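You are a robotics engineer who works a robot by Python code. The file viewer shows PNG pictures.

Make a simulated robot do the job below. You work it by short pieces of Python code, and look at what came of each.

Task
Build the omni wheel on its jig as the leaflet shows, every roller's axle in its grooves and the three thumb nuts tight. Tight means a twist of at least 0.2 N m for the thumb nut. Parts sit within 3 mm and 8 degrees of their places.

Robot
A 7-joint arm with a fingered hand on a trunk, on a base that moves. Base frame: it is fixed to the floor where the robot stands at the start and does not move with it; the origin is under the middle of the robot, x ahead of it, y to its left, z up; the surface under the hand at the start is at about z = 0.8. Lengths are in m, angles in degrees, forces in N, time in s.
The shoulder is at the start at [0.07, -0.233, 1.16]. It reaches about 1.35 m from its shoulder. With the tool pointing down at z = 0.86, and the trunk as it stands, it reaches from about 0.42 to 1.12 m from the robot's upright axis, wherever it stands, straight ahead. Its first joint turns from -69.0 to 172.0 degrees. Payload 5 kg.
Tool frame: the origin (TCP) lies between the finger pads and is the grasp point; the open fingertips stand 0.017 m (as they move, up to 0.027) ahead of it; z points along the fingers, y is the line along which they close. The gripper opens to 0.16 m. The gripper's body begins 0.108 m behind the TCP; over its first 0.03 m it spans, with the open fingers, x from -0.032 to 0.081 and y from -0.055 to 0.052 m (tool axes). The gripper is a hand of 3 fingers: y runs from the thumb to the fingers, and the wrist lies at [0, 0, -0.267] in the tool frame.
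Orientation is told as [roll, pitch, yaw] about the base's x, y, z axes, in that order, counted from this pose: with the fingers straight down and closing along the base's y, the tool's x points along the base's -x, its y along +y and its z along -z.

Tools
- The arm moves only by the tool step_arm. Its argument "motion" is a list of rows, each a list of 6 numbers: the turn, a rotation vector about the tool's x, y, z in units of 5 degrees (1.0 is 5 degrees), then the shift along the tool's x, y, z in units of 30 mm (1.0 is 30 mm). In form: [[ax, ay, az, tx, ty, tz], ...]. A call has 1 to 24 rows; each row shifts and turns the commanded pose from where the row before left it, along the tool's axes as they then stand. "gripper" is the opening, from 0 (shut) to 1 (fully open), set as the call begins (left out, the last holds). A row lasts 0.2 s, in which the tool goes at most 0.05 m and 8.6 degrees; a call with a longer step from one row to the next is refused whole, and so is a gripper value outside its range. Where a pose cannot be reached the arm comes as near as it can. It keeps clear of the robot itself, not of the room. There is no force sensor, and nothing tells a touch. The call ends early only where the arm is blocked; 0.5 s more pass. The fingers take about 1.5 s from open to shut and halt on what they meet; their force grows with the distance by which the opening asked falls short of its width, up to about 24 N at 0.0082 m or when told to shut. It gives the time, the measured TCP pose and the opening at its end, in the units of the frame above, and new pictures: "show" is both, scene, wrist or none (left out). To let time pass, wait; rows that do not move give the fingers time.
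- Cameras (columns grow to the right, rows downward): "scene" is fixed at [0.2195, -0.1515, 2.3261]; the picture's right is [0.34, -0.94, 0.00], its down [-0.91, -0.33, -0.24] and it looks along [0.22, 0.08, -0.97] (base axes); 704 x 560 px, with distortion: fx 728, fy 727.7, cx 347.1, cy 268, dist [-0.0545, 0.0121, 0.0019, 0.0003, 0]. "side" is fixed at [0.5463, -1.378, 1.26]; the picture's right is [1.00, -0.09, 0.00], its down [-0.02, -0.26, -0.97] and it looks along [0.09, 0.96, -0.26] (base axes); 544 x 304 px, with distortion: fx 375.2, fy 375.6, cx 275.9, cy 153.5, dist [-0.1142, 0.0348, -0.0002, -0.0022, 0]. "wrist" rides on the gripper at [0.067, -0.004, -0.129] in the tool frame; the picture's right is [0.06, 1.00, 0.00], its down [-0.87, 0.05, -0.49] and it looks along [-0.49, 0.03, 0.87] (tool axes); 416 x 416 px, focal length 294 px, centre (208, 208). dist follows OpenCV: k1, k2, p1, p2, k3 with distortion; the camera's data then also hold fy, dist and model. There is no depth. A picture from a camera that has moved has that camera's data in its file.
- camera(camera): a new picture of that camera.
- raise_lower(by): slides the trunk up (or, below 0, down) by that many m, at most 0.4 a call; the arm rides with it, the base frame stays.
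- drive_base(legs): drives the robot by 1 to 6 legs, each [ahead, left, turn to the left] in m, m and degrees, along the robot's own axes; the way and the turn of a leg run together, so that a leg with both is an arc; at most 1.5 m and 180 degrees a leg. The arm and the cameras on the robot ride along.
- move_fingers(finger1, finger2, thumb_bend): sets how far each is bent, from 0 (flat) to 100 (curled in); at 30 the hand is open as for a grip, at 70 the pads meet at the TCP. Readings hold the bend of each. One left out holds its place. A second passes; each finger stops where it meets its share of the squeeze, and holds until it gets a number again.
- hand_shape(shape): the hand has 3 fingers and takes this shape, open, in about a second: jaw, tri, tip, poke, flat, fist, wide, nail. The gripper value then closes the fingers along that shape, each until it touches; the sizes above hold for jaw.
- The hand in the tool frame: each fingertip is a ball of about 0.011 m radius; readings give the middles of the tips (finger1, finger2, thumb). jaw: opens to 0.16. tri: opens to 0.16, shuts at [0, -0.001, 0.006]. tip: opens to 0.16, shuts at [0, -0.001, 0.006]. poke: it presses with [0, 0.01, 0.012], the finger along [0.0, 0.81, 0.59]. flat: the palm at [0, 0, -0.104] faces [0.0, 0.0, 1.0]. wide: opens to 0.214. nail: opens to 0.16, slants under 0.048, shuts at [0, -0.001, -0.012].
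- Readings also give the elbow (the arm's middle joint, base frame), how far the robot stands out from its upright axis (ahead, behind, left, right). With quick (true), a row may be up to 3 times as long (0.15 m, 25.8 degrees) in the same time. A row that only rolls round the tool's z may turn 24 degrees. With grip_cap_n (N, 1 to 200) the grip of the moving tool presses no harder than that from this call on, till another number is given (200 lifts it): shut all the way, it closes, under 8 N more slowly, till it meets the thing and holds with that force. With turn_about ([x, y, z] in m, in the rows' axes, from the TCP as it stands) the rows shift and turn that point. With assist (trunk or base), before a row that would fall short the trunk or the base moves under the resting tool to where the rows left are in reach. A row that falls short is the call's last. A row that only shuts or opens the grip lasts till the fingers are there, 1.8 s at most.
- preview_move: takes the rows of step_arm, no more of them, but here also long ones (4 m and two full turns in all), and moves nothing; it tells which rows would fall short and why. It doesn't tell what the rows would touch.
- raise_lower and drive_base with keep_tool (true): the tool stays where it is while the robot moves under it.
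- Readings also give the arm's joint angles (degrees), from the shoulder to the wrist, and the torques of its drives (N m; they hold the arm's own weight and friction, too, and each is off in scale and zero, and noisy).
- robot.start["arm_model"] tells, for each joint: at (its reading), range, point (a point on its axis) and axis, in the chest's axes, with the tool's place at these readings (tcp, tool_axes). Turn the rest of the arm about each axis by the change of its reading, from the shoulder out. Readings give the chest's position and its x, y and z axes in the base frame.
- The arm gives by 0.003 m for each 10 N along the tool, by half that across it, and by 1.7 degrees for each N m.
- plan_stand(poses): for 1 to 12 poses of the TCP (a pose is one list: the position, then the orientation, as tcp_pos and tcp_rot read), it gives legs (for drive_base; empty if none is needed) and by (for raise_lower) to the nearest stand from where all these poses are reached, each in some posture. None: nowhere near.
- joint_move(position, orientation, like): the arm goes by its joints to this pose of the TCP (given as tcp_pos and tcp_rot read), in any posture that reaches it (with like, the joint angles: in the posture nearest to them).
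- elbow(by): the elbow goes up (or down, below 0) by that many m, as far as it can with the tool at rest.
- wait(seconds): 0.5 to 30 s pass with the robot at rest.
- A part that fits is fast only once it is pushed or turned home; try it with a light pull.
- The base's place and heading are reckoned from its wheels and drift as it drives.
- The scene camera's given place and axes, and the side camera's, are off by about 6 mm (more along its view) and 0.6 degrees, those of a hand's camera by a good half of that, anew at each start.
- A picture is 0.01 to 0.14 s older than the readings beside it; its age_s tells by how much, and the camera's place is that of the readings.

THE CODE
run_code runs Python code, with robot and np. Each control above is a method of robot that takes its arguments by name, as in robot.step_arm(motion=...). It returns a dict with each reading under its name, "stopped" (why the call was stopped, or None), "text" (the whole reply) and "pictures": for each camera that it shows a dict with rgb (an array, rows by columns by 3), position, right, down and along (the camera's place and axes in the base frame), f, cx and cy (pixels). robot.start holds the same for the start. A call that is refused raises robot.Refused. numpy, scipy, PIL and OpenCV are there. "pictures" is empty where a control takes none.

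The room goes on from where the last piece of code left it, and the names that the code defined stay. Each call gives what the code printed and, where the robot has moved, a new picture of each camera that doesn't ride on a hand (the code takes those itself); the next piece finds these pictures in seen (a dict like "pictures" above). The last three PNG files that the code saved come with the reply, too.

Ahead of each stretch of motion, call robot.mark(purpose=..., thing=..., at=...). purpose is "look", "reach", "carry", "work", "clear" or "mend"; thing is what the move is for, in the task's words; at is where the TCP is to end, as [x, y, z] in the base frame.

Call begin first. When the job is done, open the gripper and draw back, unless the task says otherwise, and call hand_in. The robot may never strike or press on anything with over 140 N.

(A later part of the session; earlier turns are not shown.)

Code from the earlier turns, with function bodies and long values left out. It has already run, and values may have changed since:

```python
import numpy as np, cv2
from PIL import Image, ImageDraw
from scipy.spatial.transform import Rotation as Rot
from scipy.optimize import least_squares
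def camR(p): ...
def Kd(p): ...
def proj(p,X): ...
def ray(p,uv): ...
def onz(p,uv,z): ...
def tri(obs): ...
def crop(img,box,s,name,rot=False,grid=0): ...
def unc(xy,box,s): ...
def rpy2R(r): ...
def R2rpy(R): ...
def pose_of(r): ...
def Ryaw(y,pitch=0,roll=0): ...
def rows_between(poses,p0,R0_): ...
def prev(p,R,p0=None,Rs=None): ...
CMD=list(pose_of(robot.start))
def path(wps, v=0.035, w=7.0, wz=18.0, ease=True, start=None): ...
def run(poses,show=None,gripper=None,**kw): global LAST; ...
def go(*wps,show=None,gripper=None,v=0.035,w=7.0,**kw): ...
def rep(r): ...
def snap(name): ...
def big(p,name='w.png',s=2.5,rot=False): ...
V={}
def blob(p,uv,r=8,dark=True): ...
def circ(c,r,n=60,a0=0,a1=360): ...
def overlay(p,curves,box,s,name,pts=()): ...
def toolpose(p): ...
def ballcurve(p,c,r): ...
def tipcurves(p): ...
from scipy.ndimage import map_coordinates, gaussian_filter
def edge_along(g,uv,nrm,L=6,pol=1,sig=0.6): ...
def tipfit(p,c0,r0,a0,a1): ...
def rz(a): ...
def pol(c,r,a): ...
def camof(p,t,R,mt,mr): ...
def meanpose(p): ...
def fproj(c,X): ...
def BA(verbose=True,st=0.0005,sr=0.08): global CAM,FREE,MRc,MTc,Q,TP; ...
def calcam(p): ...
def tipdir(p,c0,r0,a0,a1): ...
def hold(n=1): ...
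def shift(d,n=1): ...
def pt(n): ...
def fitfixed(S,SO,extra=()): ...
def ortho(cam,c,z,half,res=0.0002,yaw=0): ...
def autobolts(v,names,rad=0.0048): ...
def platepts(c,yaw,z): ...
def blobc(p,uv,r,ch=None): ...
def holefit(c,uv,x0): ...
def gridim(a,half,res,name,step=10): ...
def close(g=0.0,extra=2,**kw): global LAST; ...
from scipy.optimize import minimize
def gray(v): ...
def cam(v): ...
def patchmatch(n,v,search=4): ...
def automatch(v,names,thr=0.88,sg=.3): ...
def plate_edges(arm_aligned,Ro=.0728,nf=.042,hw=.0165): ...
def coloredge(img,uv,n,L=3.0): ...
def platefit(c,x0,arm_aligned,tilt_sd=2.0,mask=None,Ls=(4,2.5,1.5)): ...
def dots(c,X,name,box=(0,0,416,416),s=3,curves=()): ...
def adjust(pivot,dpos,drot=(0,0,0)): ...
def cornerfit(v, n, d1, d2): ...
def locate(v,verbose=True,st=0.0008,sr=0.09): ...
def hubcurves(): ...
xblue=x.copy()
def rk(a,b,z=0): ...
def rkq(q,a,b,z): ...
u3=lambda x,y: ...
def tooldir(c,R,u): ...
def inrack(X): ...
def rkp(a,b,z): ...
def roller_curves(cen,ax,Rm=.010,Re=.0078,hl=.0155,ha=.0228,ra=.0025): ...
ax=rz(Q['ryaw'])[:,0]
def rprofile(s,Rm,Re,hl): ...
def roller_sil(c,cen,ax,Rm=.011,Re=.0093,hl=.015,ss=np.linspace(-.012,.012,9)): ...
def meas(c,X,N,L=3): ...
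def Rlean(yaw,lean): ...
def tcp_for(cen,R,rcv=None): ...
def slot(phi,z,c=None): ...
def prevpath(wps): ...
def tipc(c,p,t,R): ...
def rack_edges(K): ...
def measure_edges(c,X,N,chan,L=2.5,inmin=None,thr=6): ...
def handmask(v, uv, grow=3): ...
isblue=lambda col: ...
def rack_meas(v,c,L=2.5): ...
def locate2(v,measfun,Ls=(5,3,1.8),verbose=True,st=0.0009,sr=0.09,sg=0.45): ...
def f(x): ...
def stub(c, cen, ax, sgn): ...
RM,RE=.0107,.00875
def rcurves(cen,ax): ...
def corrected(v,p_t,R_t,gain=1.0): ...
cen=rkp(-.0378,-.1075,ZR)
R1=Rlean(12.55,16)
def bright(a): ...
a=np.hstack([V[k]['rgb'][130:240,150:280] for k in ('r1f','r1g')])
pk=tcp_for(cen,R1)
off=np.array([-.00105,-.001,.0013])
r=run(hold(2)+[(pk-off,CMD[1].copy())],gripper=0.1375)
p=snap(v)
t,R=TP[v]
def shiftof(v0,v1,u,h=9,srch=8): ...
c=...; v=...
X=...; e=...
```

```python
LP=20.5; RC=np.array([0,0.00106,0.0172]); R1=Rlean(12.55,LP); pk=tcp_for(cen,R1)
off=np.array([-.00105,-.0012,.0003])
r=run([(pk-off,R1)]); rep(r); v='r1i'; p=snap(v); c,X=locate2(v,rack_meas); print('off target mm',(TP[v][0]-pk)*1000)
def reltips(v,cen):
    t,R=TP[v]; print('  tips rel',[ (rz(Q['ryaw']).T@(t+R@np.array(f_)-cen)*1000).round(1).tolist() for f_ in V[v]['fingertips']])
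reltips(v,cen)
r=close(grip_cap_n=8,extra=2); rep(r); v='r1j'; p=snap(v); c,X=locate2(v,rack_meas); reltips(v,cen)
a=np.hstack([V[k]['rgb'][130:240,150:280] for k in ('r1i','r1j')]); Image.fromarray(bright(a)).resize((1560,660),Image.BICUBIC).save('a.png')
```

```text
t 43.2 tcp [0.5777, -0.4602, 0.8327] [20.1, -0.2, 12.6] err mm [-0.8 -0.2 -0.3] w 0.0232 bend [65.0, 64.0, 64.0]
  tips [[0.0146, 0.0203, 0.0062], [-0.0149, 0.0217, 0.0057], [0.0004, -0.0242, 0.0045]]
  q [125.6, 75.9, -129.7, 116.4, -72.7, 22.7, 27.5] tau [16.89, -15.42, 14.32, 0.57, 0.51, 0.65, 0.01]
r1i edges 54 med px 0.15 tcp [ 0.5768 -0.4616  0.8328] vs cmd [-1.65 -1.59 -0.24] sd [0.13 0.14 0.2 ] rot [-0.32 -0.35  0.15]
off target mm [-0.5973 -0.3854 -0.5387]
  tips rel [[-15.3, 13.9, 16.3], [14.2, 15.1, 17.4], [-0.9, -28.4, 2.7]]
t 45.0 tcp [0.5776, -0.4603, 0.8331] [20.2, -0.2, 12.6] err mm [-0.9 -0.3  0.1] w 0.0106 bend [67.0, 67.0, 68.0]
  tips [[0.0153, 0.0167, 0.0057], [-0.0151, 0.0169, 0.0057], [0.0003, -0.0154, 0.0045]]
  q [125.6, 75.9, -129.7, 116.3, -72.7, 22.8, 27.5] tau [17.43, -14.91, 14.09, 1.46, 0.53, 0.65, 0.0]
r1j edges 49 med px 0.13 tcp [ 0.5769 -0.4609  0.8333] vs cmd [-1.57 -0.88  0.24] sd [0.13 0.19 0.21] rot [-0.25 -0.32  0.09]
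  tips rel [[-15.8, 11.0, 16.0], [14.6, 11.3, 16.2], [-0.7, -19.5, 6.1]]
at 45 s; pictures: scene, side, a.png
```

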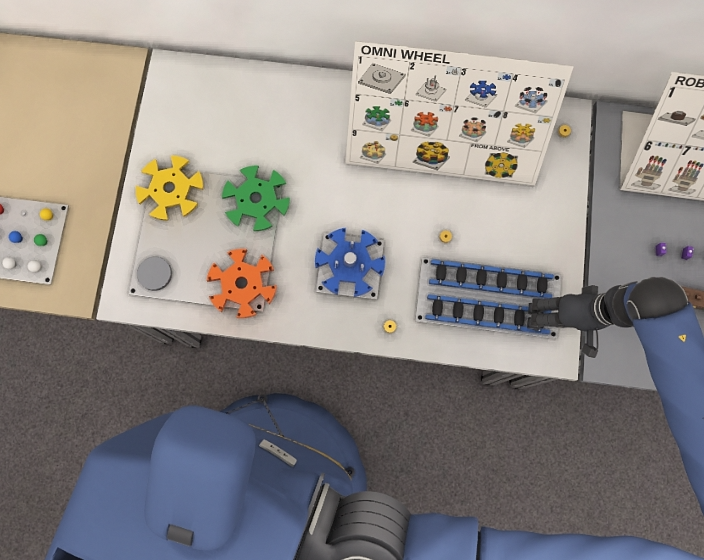

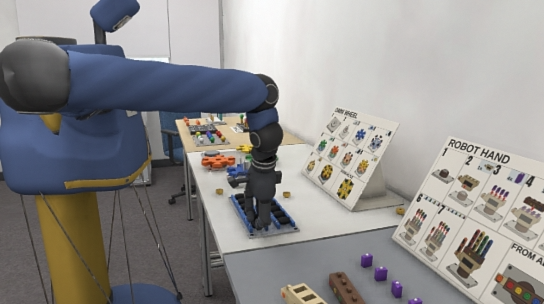

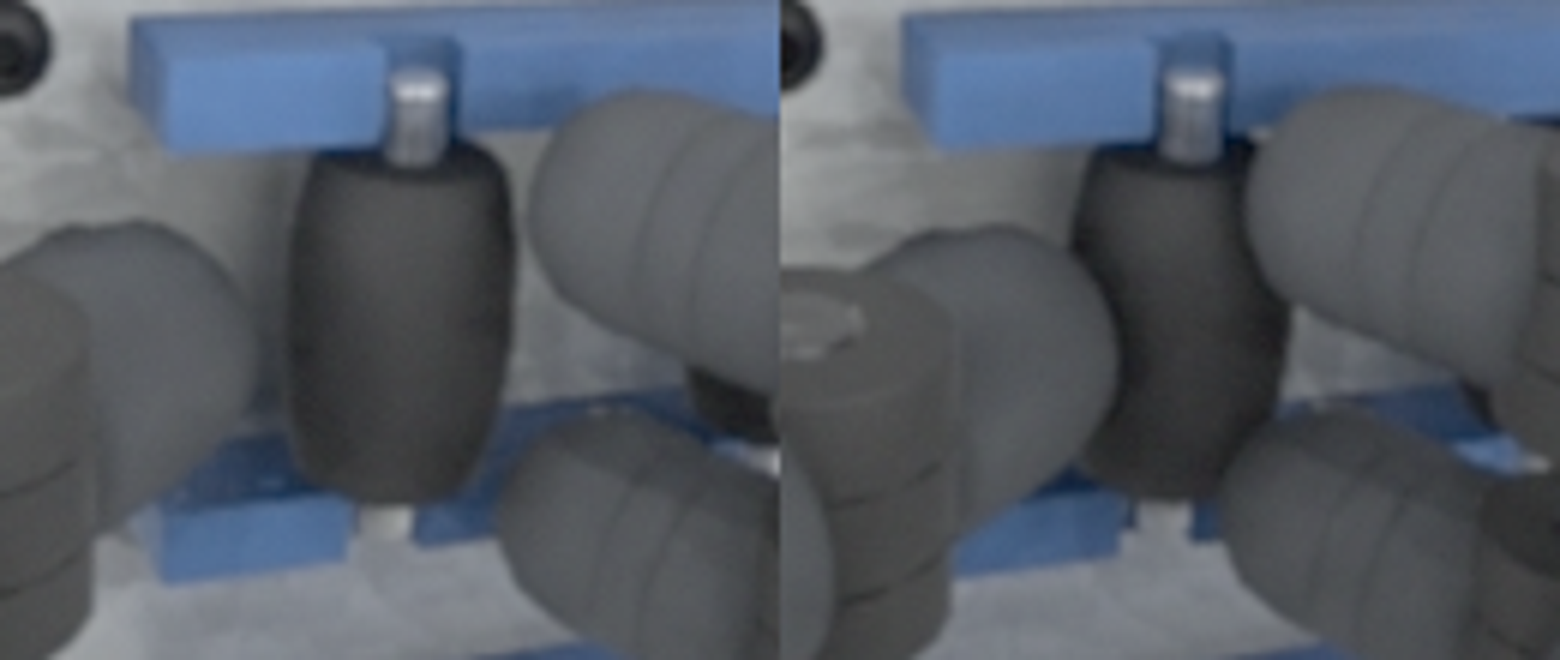

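```python
robot.mark(purpose='carry',thing='roller',at=[float(u) for u in tcp_for(slot(312.85,.8467),Rlean(42.85,25))])
r=run([(CMD[0]+[0,0,d],CMD[1].copy()) for d in (.002,.005,.010)]); rep(r); v='r1k'; p=snap(v); c,X=locate2(v,rack_meas)
a=np.hstack([V[k]['rgb'][130:240,150:280] for k in ('r1j','r1k')]); Image.fromarray(bright(a)).resize((1560,660),Image.BICUBIC).save('a.png')
print(shiftof('r1j','r1k',(219,148),7,2))
```

```text
t 46.0 tcp [0.5765, -0.4603, 0.8442] [20.2, -0.2, 12.6] err mm [-2.  -0.3  1.2] w 0.0105 bend [67.0, 67.0, 68.0]
  tips [[0.0154, 0.0159, 0.0062], [-0.0151, 0.0169, 0.0057], [0.0003, -0.0154, 0.0045]]
  q [126.2, 75.9, -129.0, 116.4, -73.7, 23.4, 27.7] tau [17.48, -15.39, 13.47, 1.16, 0.61, 0.78, -0.11]
r1k edges 57 med px 0.18 tcp [ 0.5772 -0.4606  0.8432] vs cmd [-1.24 -0.55  0.18] sd [0.15 0.18 0.22] rot [-0.25 -0.33  0.09]
[-0.74 -0.42]
at 46 s; pictures: scene, side, a.png
```

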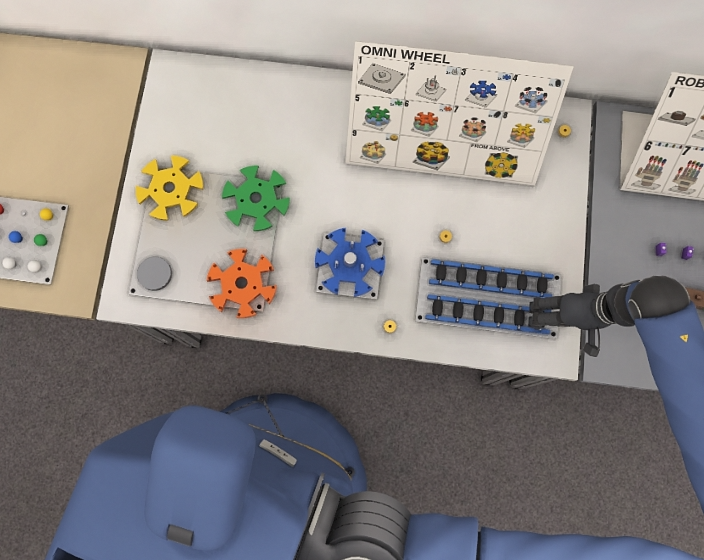

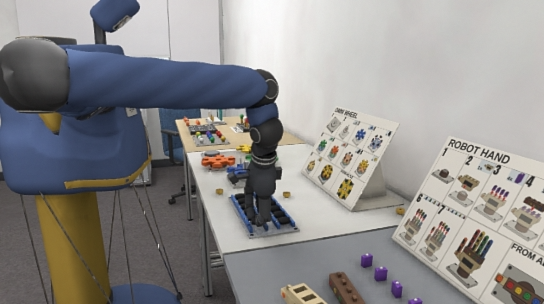

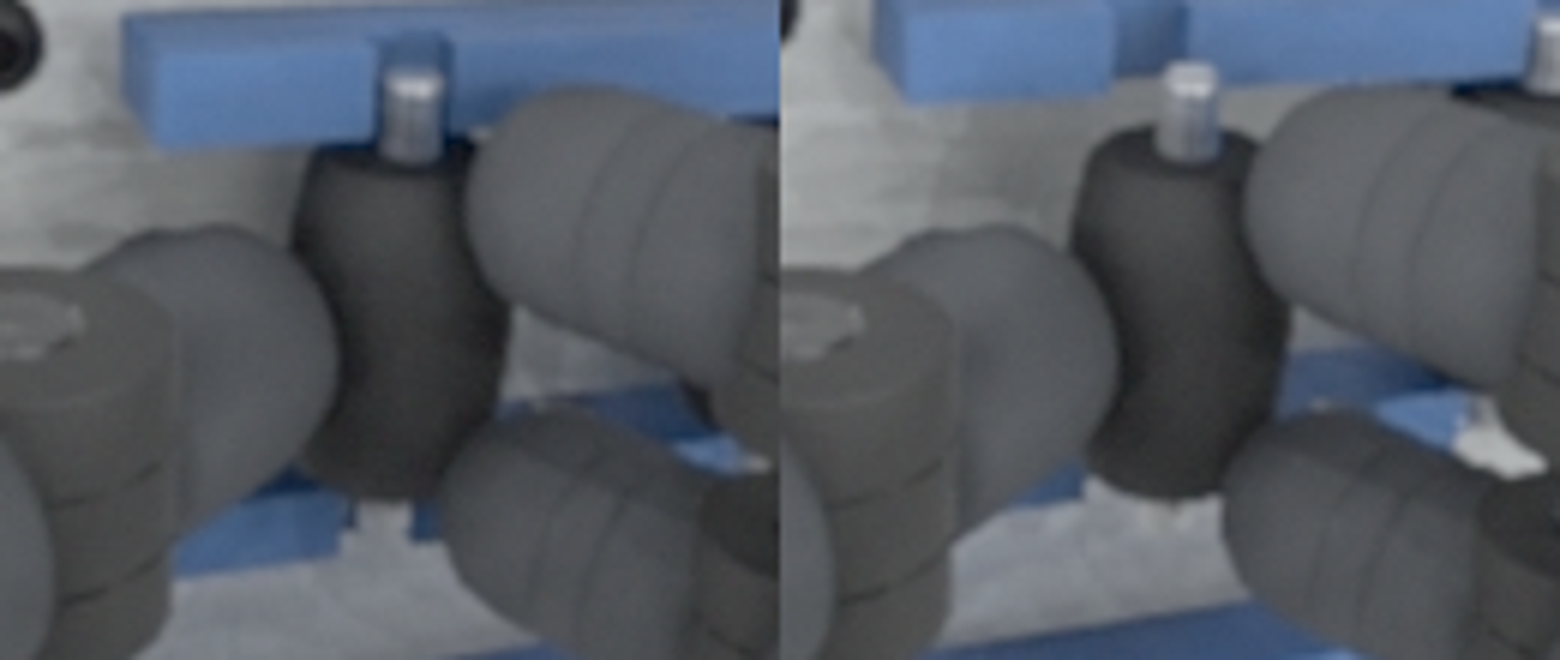

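```python
c=CAM['blue8']; xblue,_,_=platefit(c,xblue[:6],False,mask=lambda P_,uv:np.linalg.norm(P_,axis=1)>.036)
WH=dict(c=xblue[:2].copy(),z=0.8497,yaw=xblue[5])
t,R=TP['r1j']; RCh=R.T@(cen-t)+[0,-.0003,.0003]; print('roller in hand',RCh)
LPL=25
def seat(k): return pol([*WH['c'],WH['z']-.0027],.064,WH['yaw']+60*k)
def placeR(k,near): 
    y=WH['yaw']+60*k+90; y=y-360*np.round((y-near)/360); return y,Rlean(y,LPL)
y2,R2=placeR(5,12.55); hov=tcp_for(seat(5)+[0,0,.013],R2,RCh); out=pol([0,0,0],1,WH['yaw']+300)
r=go((CMD[0]+[0,0,.025],CMD[1]),(hov+out*.05+[0,0,.02],Rlean(y2-4,LPL-.5)),(hov+[0,0,.012],R2),(hov,R2),v=0.035)
rep(r); v='r1l'; p=snap(v)
def wheel_edges():
    P_,N=plate_edges(False,Ro=.0727,nf=.042,hw=.0166); keep=np.linalg.norm(P_,axis=1)>.036; P_,N=list(P_[keep]),list(N[keep])
    for k in range(6):
        Rk=rz(60*k)
        for sg in (1,-1):
            for y in (.019,.0215):
                P_+=[Rk@[.064+.00285,sg*y,0],Rk@[.064-.00285,sg*y,0]]; N+=[Rk@[-1,0,0],Rk@[1,0,0]]
            P_.append(Rk@[.064,sg*.0236,0]); N.append(Rk@[0,-sg,0])
    Rw=rz(WH['yaw']); return np.array(P_)@Rw.T+[*WH['c'],WH['z']],np.array(N)@Rw.T
WH['col']='blue'
def wheel_meas(v,c,L=2.5):
    X,N=wheel_edges(); a=V[v]['rgb'].astype(float)
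    if WH['col']=='blue': ch=a[:,:,2]-a[:,:,0]; ins=lambda col:(col[:,2]-col[:,0]>55)&(col[:,2]>95)
    else: ch=a[:,:,0]-a[:,:,2]; ins=lambda col:(col[:,0]-col[:,2]>85)&(col[:,0]>130)
    e,n,ok=measure_edges(c,X,N,ch,L,ins); ok&=~handmask(v,e); return X,e,n,ok
c,X=locate2(v,wheel_meas); t,R=TP[v]; cr=t+R@RCh
c=dict(c); c['rgb']=bright(c['rgb']); dots(c,X,'a.png',curves=rcurves(cr,R[:,0]))
dots(c,X,'b.png',(150,105,290,245),9,curves=rcurves(cr,R[:,0]))
```

```text
fit [ 0.5532 -0.0411  0.85    0.0958 -0.3468 12.8818 -0.294 ] n 119 med px 0.12743361015109306
roller in hand [-0.0004  0.0005  0.0173]
t 49.3 tcp [0.6022, -0.0948, 0.8763] [25.0, -0.1, 42.8] err mm [ 0.5 -0.9  0.8] w 0.01 bend [67.0, 67.0, 68.0]
  tips [[0.0154, 0.0159, 0.0062], [-0.0151, 0.0169, 0.0057], [0.0003, -0.0154, 0.0045]]
  q [114.3, 40.1, -116.4, 118.1, -57.0, 31.6, 38.6] tau [29.86, -3.65, 14.18, -0.63, 0.87, 0.84, 0.02]
r1l edges 84 med px 0.25 tcp [ 0.6022 -0.0959  0.8754] vs cmd [ 0.53 -1.99 -0.03] sd [0.12 0.16 0.24] rot [-0.09 -0.13 -0.22]
at 49 s; pictures: scene, side, a.png, b.png
```

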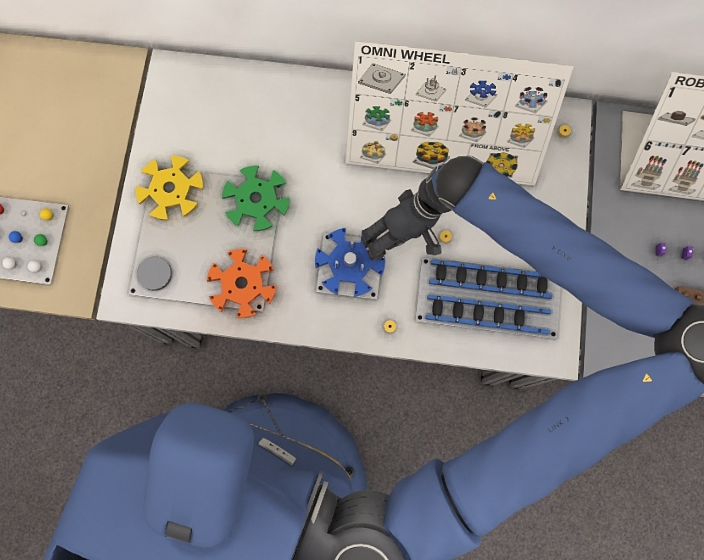

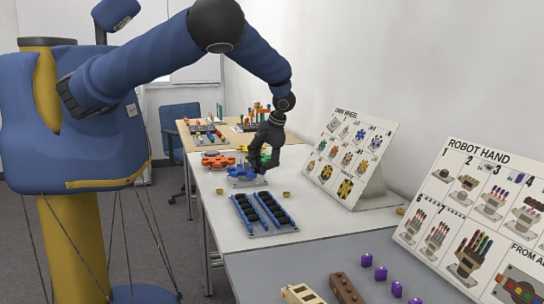

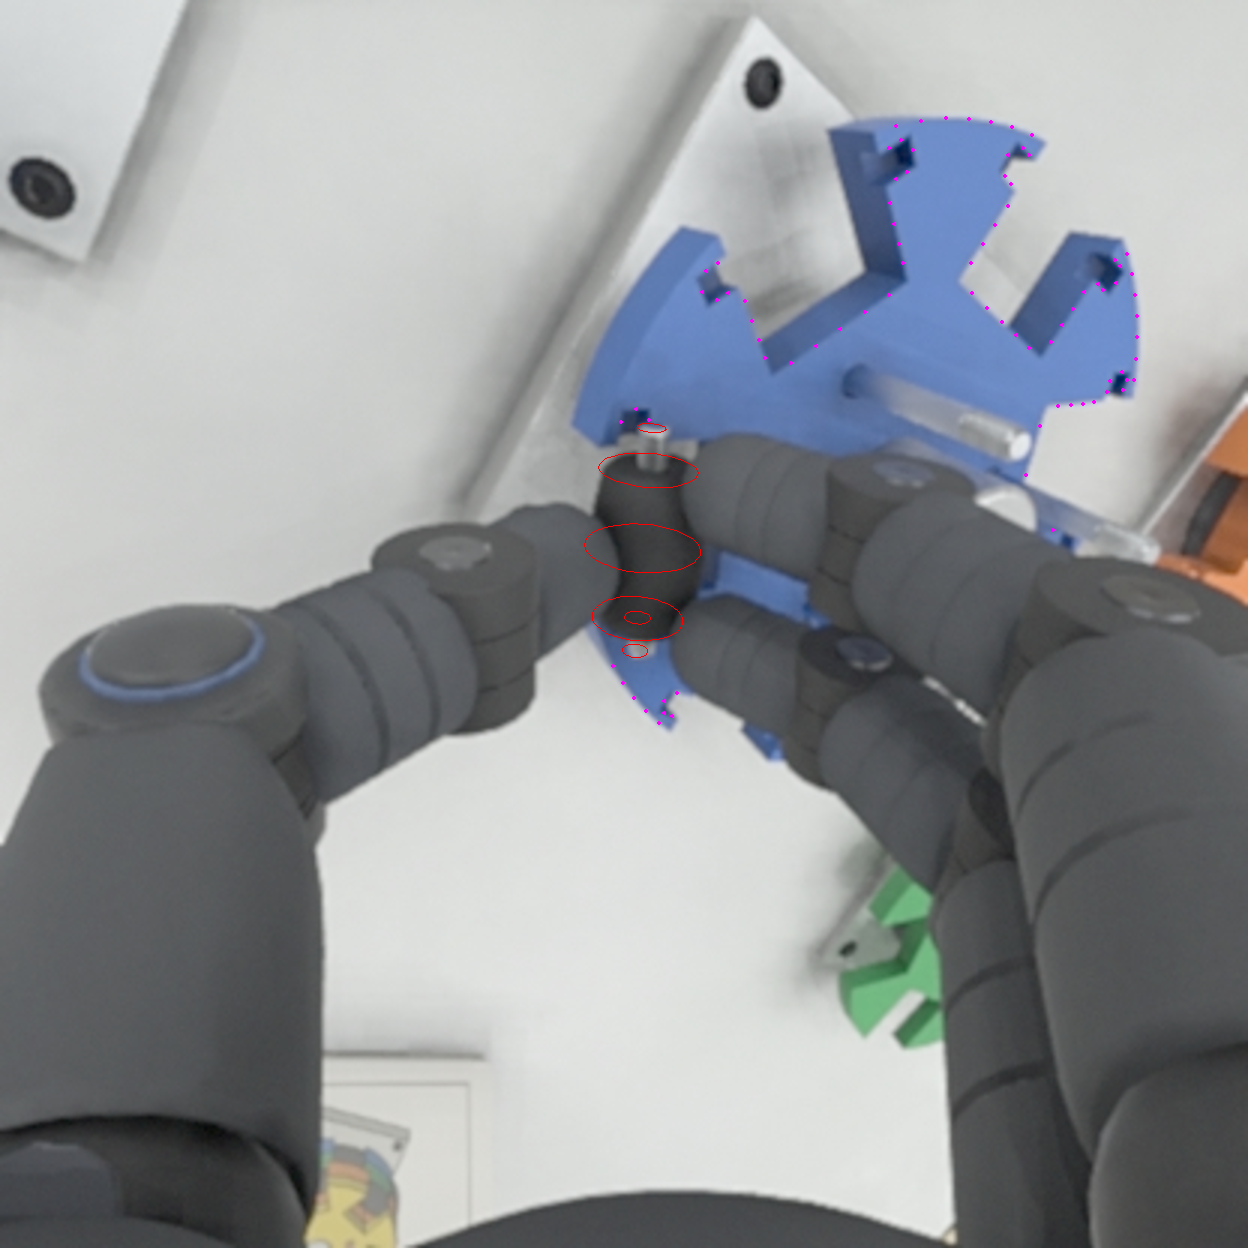

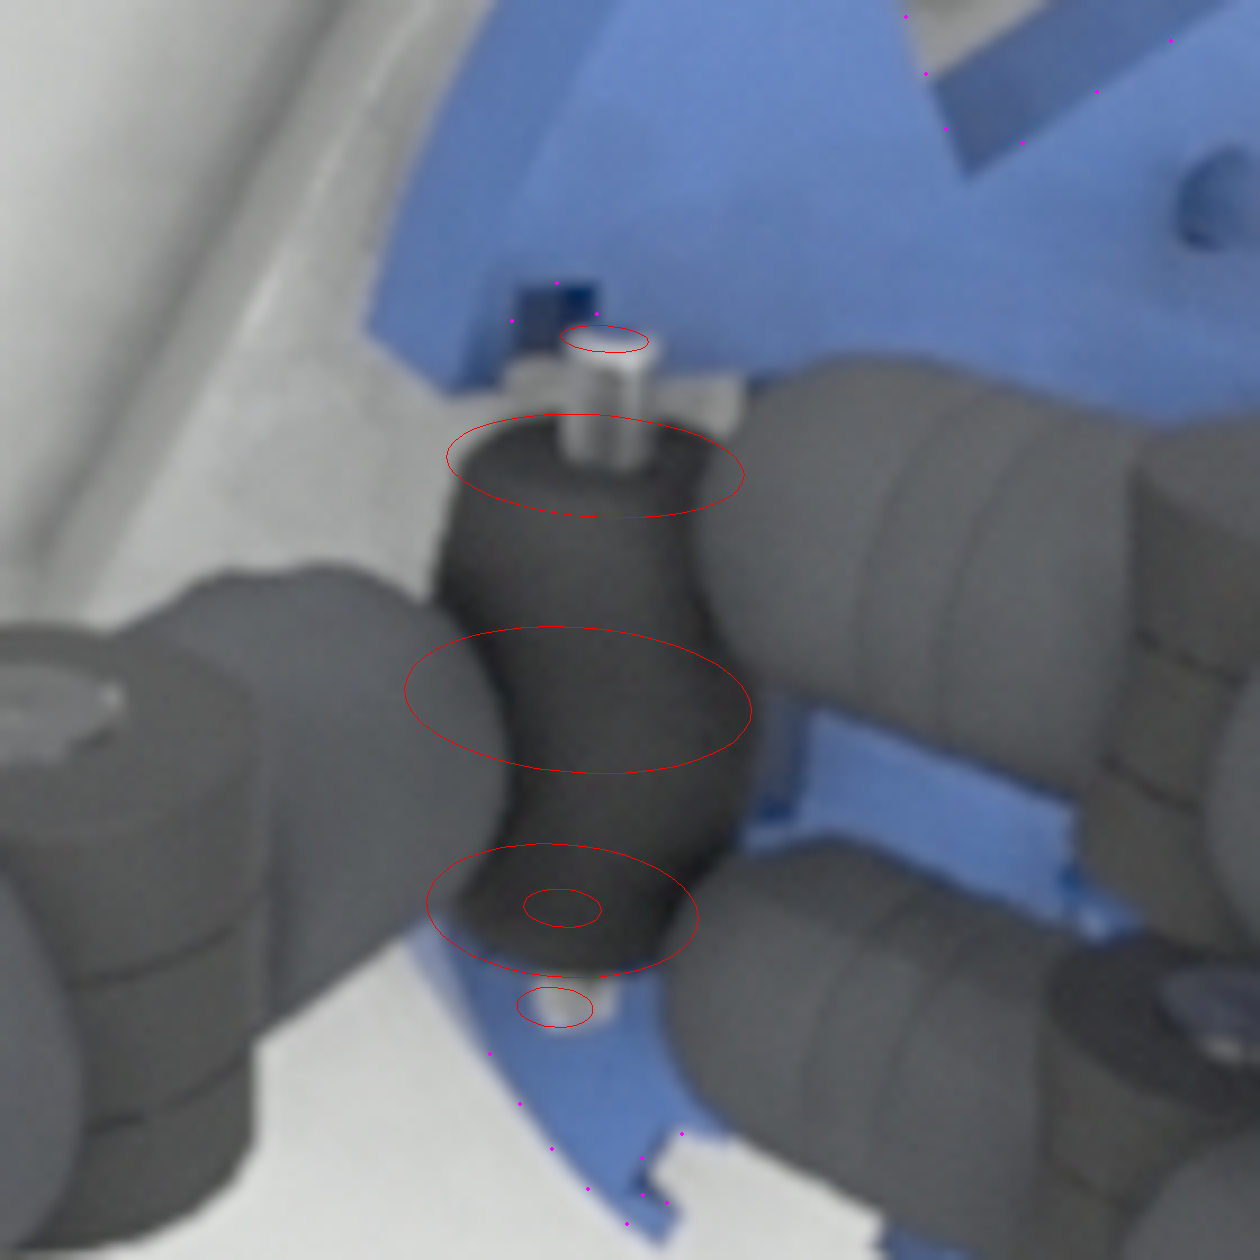

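```python
def inhand_pts(c,cen,ax):
    d=c['position']-cen; d=d-ax*(d@ax); d/=np.linalg.norm(d); u=np.cross(ax,d)   # d toward camera, u sideways
    if u@c['right']<0: u=-u
    X=[];N=[];tag=[]
    def add(p,n,t): X.append(p); N.append(n); tag.append(t)
    for s_ in (.0178,.019,.0202):
        for sg in (1,-1): add(cen+ax*s_+u*sg*.0025,u*sg,0)
    for s_ in (-.0215,-.0222):
        for sg in (1,-1): add(cen+ax*s_+u*sg*.0025,u*sg,1)
    for a in (-25,0,25): a=np.radians(a); add(cen+ax*.0221+.0022*(-d*np.cos(a)+u*np.sin(a)),ax,2); add(cen-ax*.0221+.0022*(d*np.cos(a)+u*np.sin(a)),-ax,3)
    for a in (-60,-45,-30,30,42): a=np.radians(a); add(cen+ax*.0147+.0085*(-d*np.cos(a)+u*np.sin(a)),ax*np.cos(a)+u*np.sin(a)*.4,4)
    for a in (-40,-25,-10,0,10,25): a=np.radians(a); add(cen-ax*.0147+.0085*(d*np.cos(a)+u*np.sin(a)),-ax*np.cos(a)+u*np.sin(a)*.4,5)
    for s_ in (.0085,.0105,.0125): add(cen+ax*s_-u*rprofile(s_,RM,RE,.015),-u,6)
    for s_ in (-.004,-.002,0): add(cen+ax*s_+u*rprofile(s_,RM,RE,.015),u,7)
    return np.array(X),np.array(N),np.array(tag)
def rollerfit(v,rc0,zsd=.0005,verbose=True):
    c=CAM[v]; t,R=TP[v]; img=bright(V[v]['rgb']).astype(float); x=np.zeros(5)
    def mk(x): return t+R@(rc0+x[:3]*1e-3),R@Rot.from_euler('zy',x[3:],degrees=True).as_matrix()[:,0]
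    for L in (3,2,1.5):
        X,N,tag=inhand_pts(c,*mk(x)); uv=proj(c,X); n=proj(c,X+N*1e-4)-uv; n/=np.linalg.norm(n,axis=1)[:,None]; e,ok=coloredge(img,uv,n,L)
        def f(x): return np.r_[((proj(c,inhand_pts(c,*mk(x))[0])-e)*n).sum(1)[ok]/.4,x[0]/2,x[1]/2,x[2]/(zsd*1e3),x[3]/3,x[4]/.7]
        s=least_squares(f,x,loss='cauchy'); x=s.x
    res=s.fun[:-5]*.4
    if verbose: print('  roller in hand',(rc0*1000+x[:3]).round(2),'yaw',x[3].round(2),'tilt',x[4].round(2),'res by group',[np.median(res[tag[ok]==k]).round(1).item() if (tag[ok]==k).any() else None for k in range(8)])
    return mk(x)
cr,ar=rollerfit('r1l',RCh)
def seat_err(k,cr,ar):
    o_=pol([0,0,0],1,WH['yaw']+60*k); tg=np.cross([0,0,1],o_); d=cr-seat(k); a=ar*np.sign(ar@tg)
    return d@o_*1000,d@tg*1000,d[2]*1000,np.degrees(np.arctan2(-a@o_,a@tg)),np.degrees(np.arcsin(a[2]))
print('radial,along,up,yaw,tilt',np.round(seat_err(5,cr,ar),2))
c=dict(CAM['r1l']); c['rgb']=bright(c['rgb']); dots(c,inhand_pts(c,cr,ar)[0],'b.png',(170,125,260,230),11)
```

```text
roller in hand [-0.68  1.21 16.98] yaw -1.31 tilt -0.57 res by group [0.5, -0.2, 0.1, -0.3, -1.6, -0.0, 0.8, 0.2]
radial,along,up,yaw,tilt [ 1.33 -0.63 13.55  0.73  1.1 ]
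at 49 s; pictures: b.png
```

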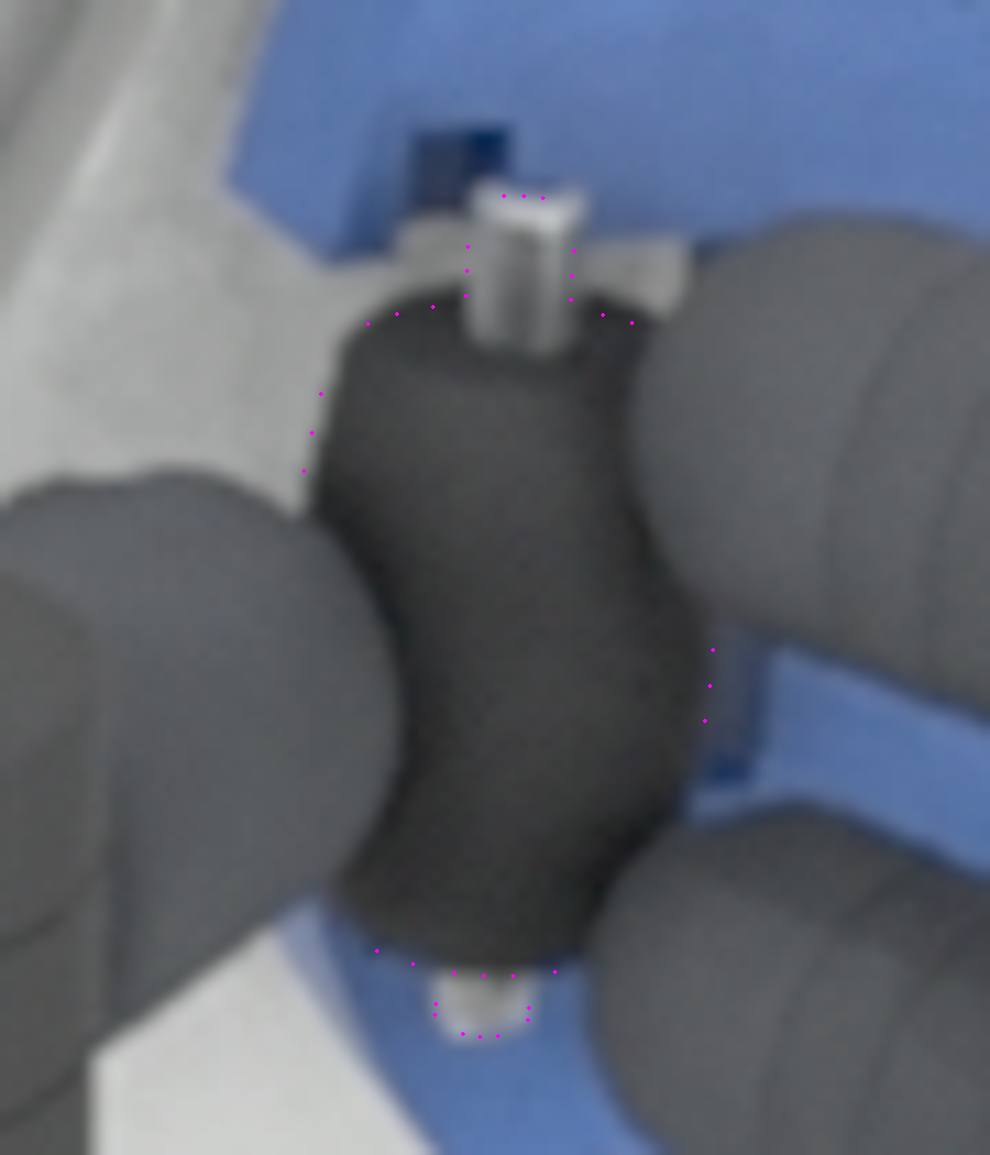

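```python
def seat_move(k,cr,ar,dz=0.0003,gain=0.9):
    rad,al,up,yw,tl=seat_err(k,cr,ar); d=seat(k)+[0,0,dz]-cr; d[:2]*=gain
    q,Rq=adjust(cr,d,(0,0,-yw*0.8)); return q,Rq,-d[2]
q,Rq,h=seat_move(5,cr,ar)
r=run([(q+[0,0,d],Rq) for d in (h-.002,.007,.0035,.001,0)]); rep(r); v='r1m'; p=snap(v)
rin=TP['r1l'][1].T@(cr-TP['r1l'][0])
c,X=locate2(v,wheel_meas); t,R=TP[v]; cr2=t+R@rin; print('by hand pose: radial,along,up',np.round(seat_err(5,cr2,R[:,0]),2)[:3])
c=dict(c); c['rgb']=bright(c['rgb']); dots(c,X,'b.png',(150,115,280,245),9,curves=rcurves(seat(5),pol([0,0,0],1,WH['yaw']+30)))
```

```text
t 50.6 tcp [0.6012, -0.094, 0.8617] [25.0, -0.1, 42.2] err mm [-0.1 -1.3 -0.5] w 0.0099 bend [67.0, 67.0, 68.0]
  tips [[0.0154, 0.0159, 0.0062], [-0.0152, 0.016, 0.0058], [0.0003, -0.0154, 0.0045]]
  q [113.0, 40.1, -116.4, 118.2, -56.5, 30.2, 38.9] tau [28.76, -5.4, 13.35, 1.08, 1.09, 1.19, -0.04]
r1m edges 84 med px 0.23 tcp [ 0.6014 -0.0945  0.8629] vs cmd [ 0.12 -1.86  0.71] sd [0.09 0.14 0.18] rot [ 0.09 -0.04 -0.13]
by hand pose: radial,along,up [-0.29 -0.26  1.07]
at 51 s; pictures: scene, side, b.png
```

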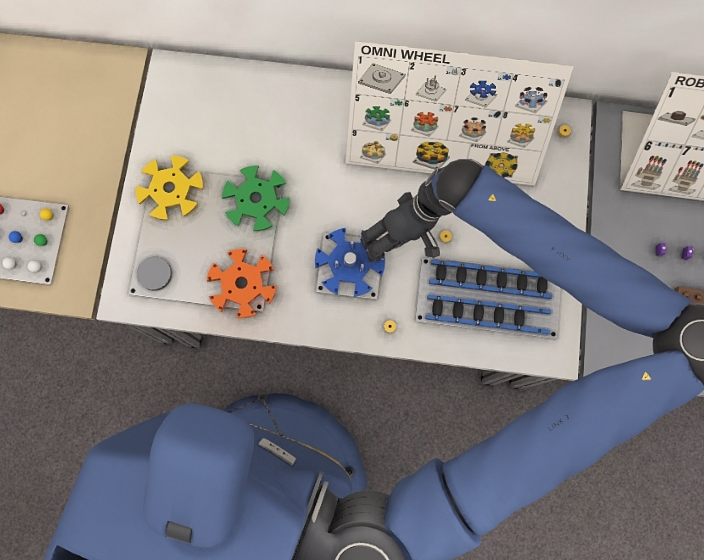

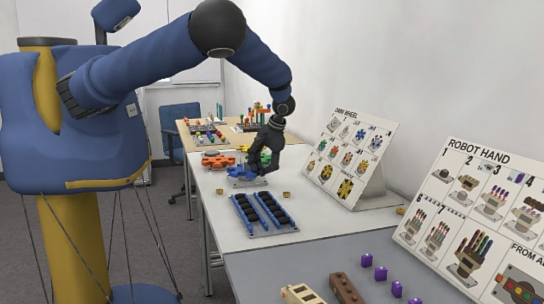

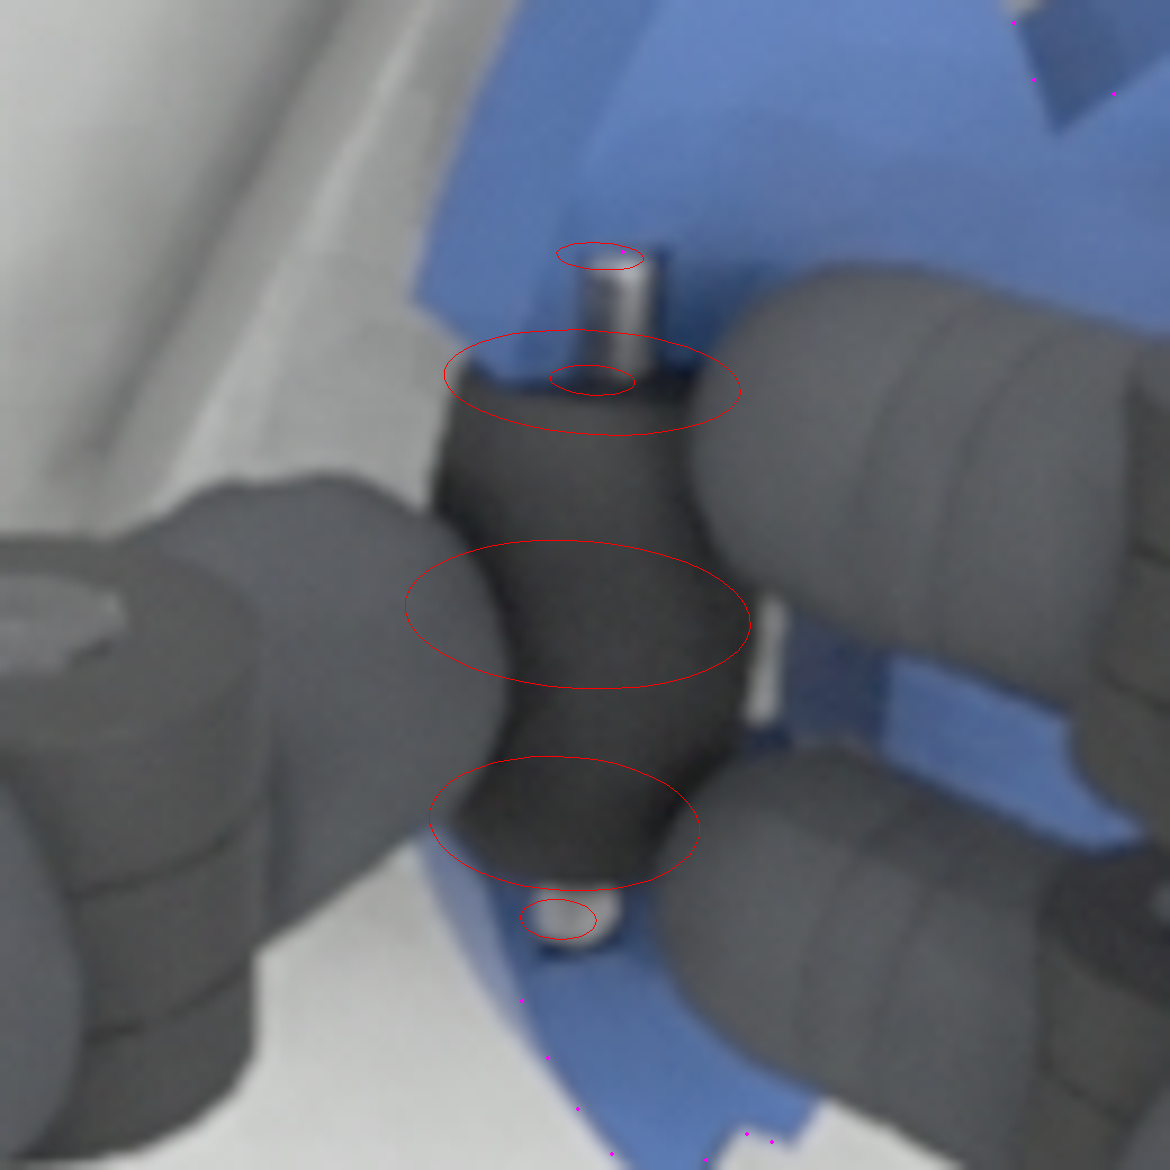

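```python
robot.mark(purpose='clear',thing='roller',at=[float(u) for u in CMD[0]+out*.012+[0,0,.025]])
p0=CMD[0].copy(); Rr=CMD[1].copy()
r=run(hold(3)+[(p0+[0,0,.004],Rr),(p0+out*.004+[0,0,.014],Rr),(p0+out*.012+[0,0,.025],Rr)],gripper=0.135); rep(r); v='r1n'; p=snap(v)
c,X=locate2(v,wheel_meas)
c=dict(c); c['rgb']=bright(c['rgb']); dots(c,X,'b.png',(150,95,300,245),8,curves=rcurves(seat(5),pol([0,0,0],1,WH['yaw']+30)))
crop(seen['scene']['rgb'],(305,215,405,305),10,'c.png')
```

```text
t 52.9 tcp [0.6096, -0.1015, 0.8866] [25.1, 0.0, 42.2] err mm [ 0.2 -0.  -0.6] w 0.0205 bend [65.0, 65.0, 65.0]
  tips [[0.0154, 0.021, 0.0069], [-0.0158, 0.021, 0.0058], [-0.0007, -0.0233, 0.0048]]
  q [115.0, 40.6, -116.5, 117.4, -57.5, 32.6, 38.0] tau [30.62, -5.14, 13.68, -1.11, 0.64, 0.72, 0.1]
r1n edges 103 med px 0.21 tcp [ 0.6088 -0.1026  0.8864] vs cmd [-0.66 -1.1  -0.85] sd [0.12 0.15 0.24] rot [ 0.07  0.04 -0.17]
at 53 s; pictures: scene, side, b.png, c.png
```

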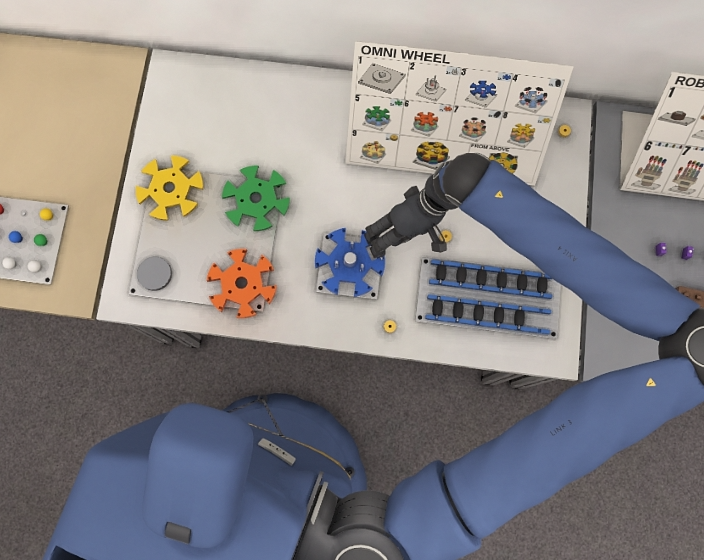

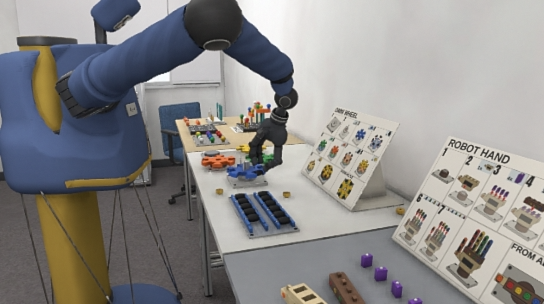

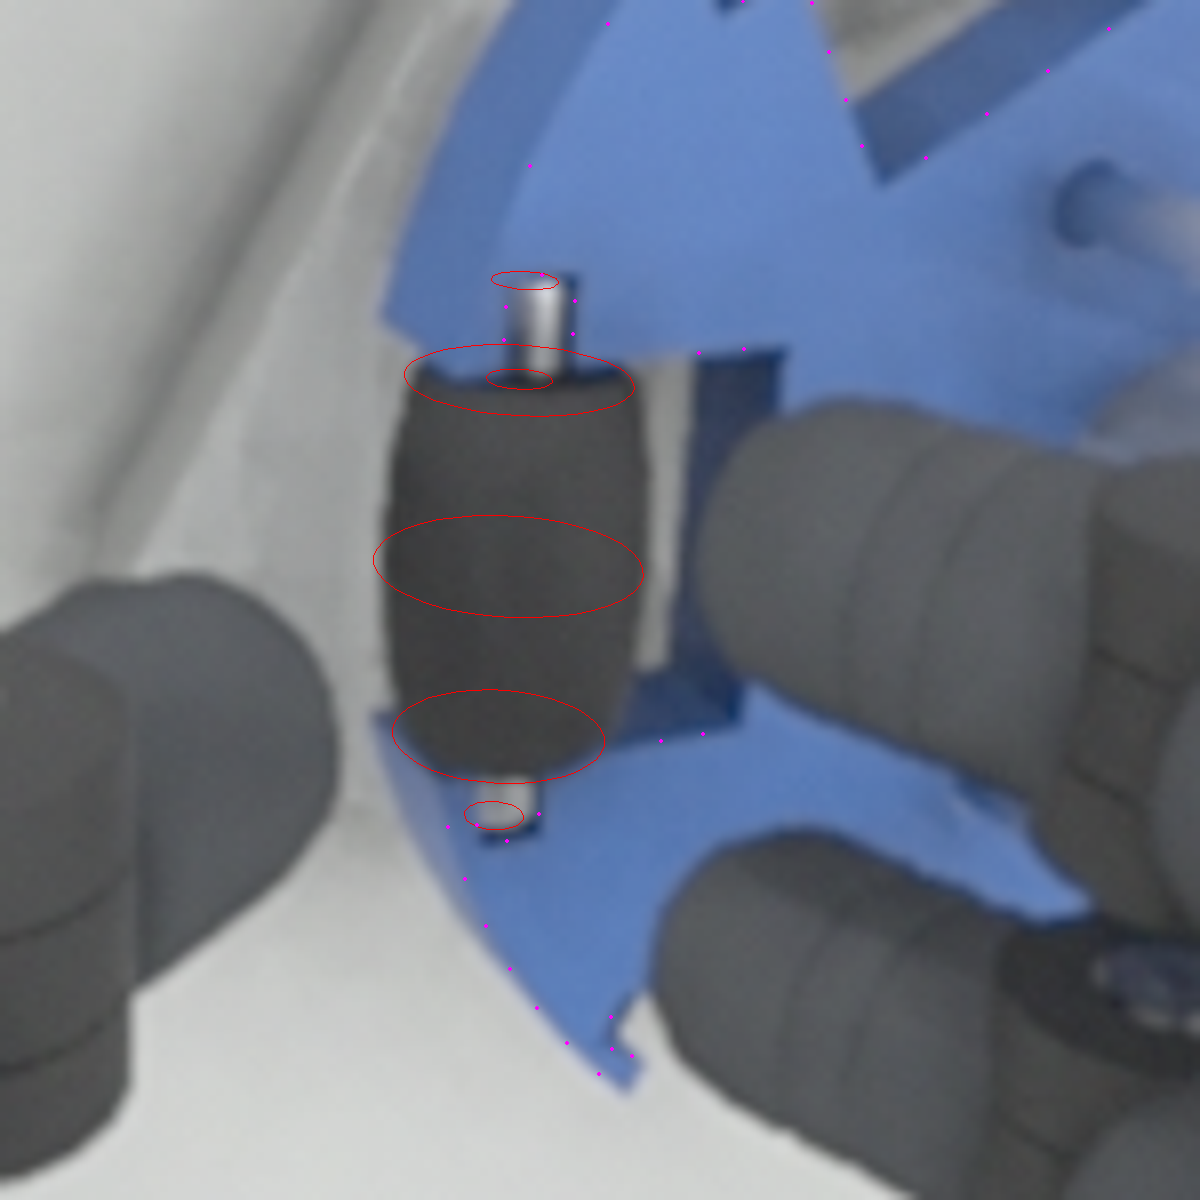

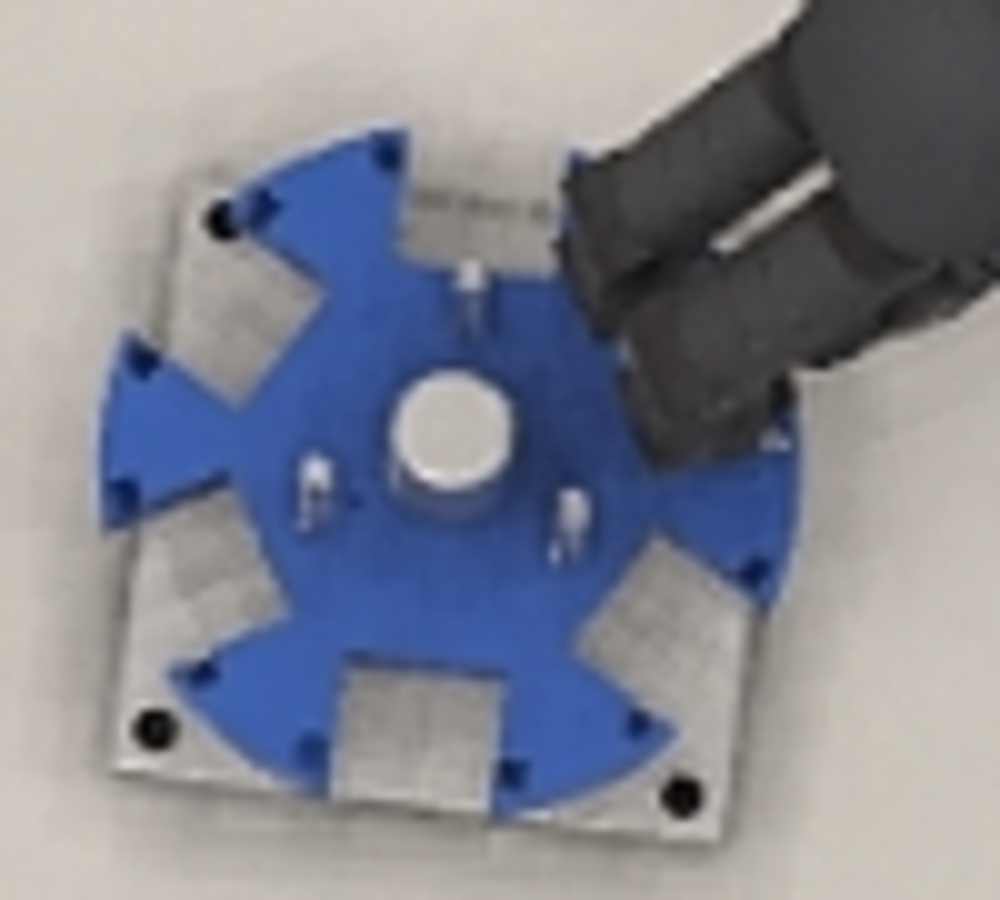

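```python
def wallview(c,k,sg,half=.012,res=.00005,r0=.064):
    Rk=rz(WH['yaw']+60*k); n=int(2*half/res); g=(np.arange(n)+.5)*res-half; zz,rr=np.meshgrid(-g,g,indexing='ij')
    X=np.c_[r0+rr.ravel(),np.full(rr.size,sg*.0166),zz.ravel()-.005]@Rk.T+[*WH['c'],WH['z']]; uv=proj(c,X).astype(np.float32)
    im=Image.fromarray(bright(cv2.remap(c['rgb'],uv[:,0].reshape(n,n),uv[:,1].reshape(n,n),cv2.INTER_CUBIC))); d=ImageDraw.Draw(im)
    for mm in range(-16,7,2): y=(half-(mm/1000+.005))/res; d.line([0,y,14,y],fill=(255,0,0)); d.text((16,y-5),str(mm),fill=(255,0,0)); d.line([n/2-3,y,n/2+3,y],fill=(255,0,0))
    return np.array(im)
Image.fromarray(np.hstack([wallview(CAM['r1l'],4,-1),wallview(CAM['r1l'],3,-1),wallview(CAM['r1n'],4,-1)])).save('a.png')
```

```text
at 53 s; pictures: a.png
```

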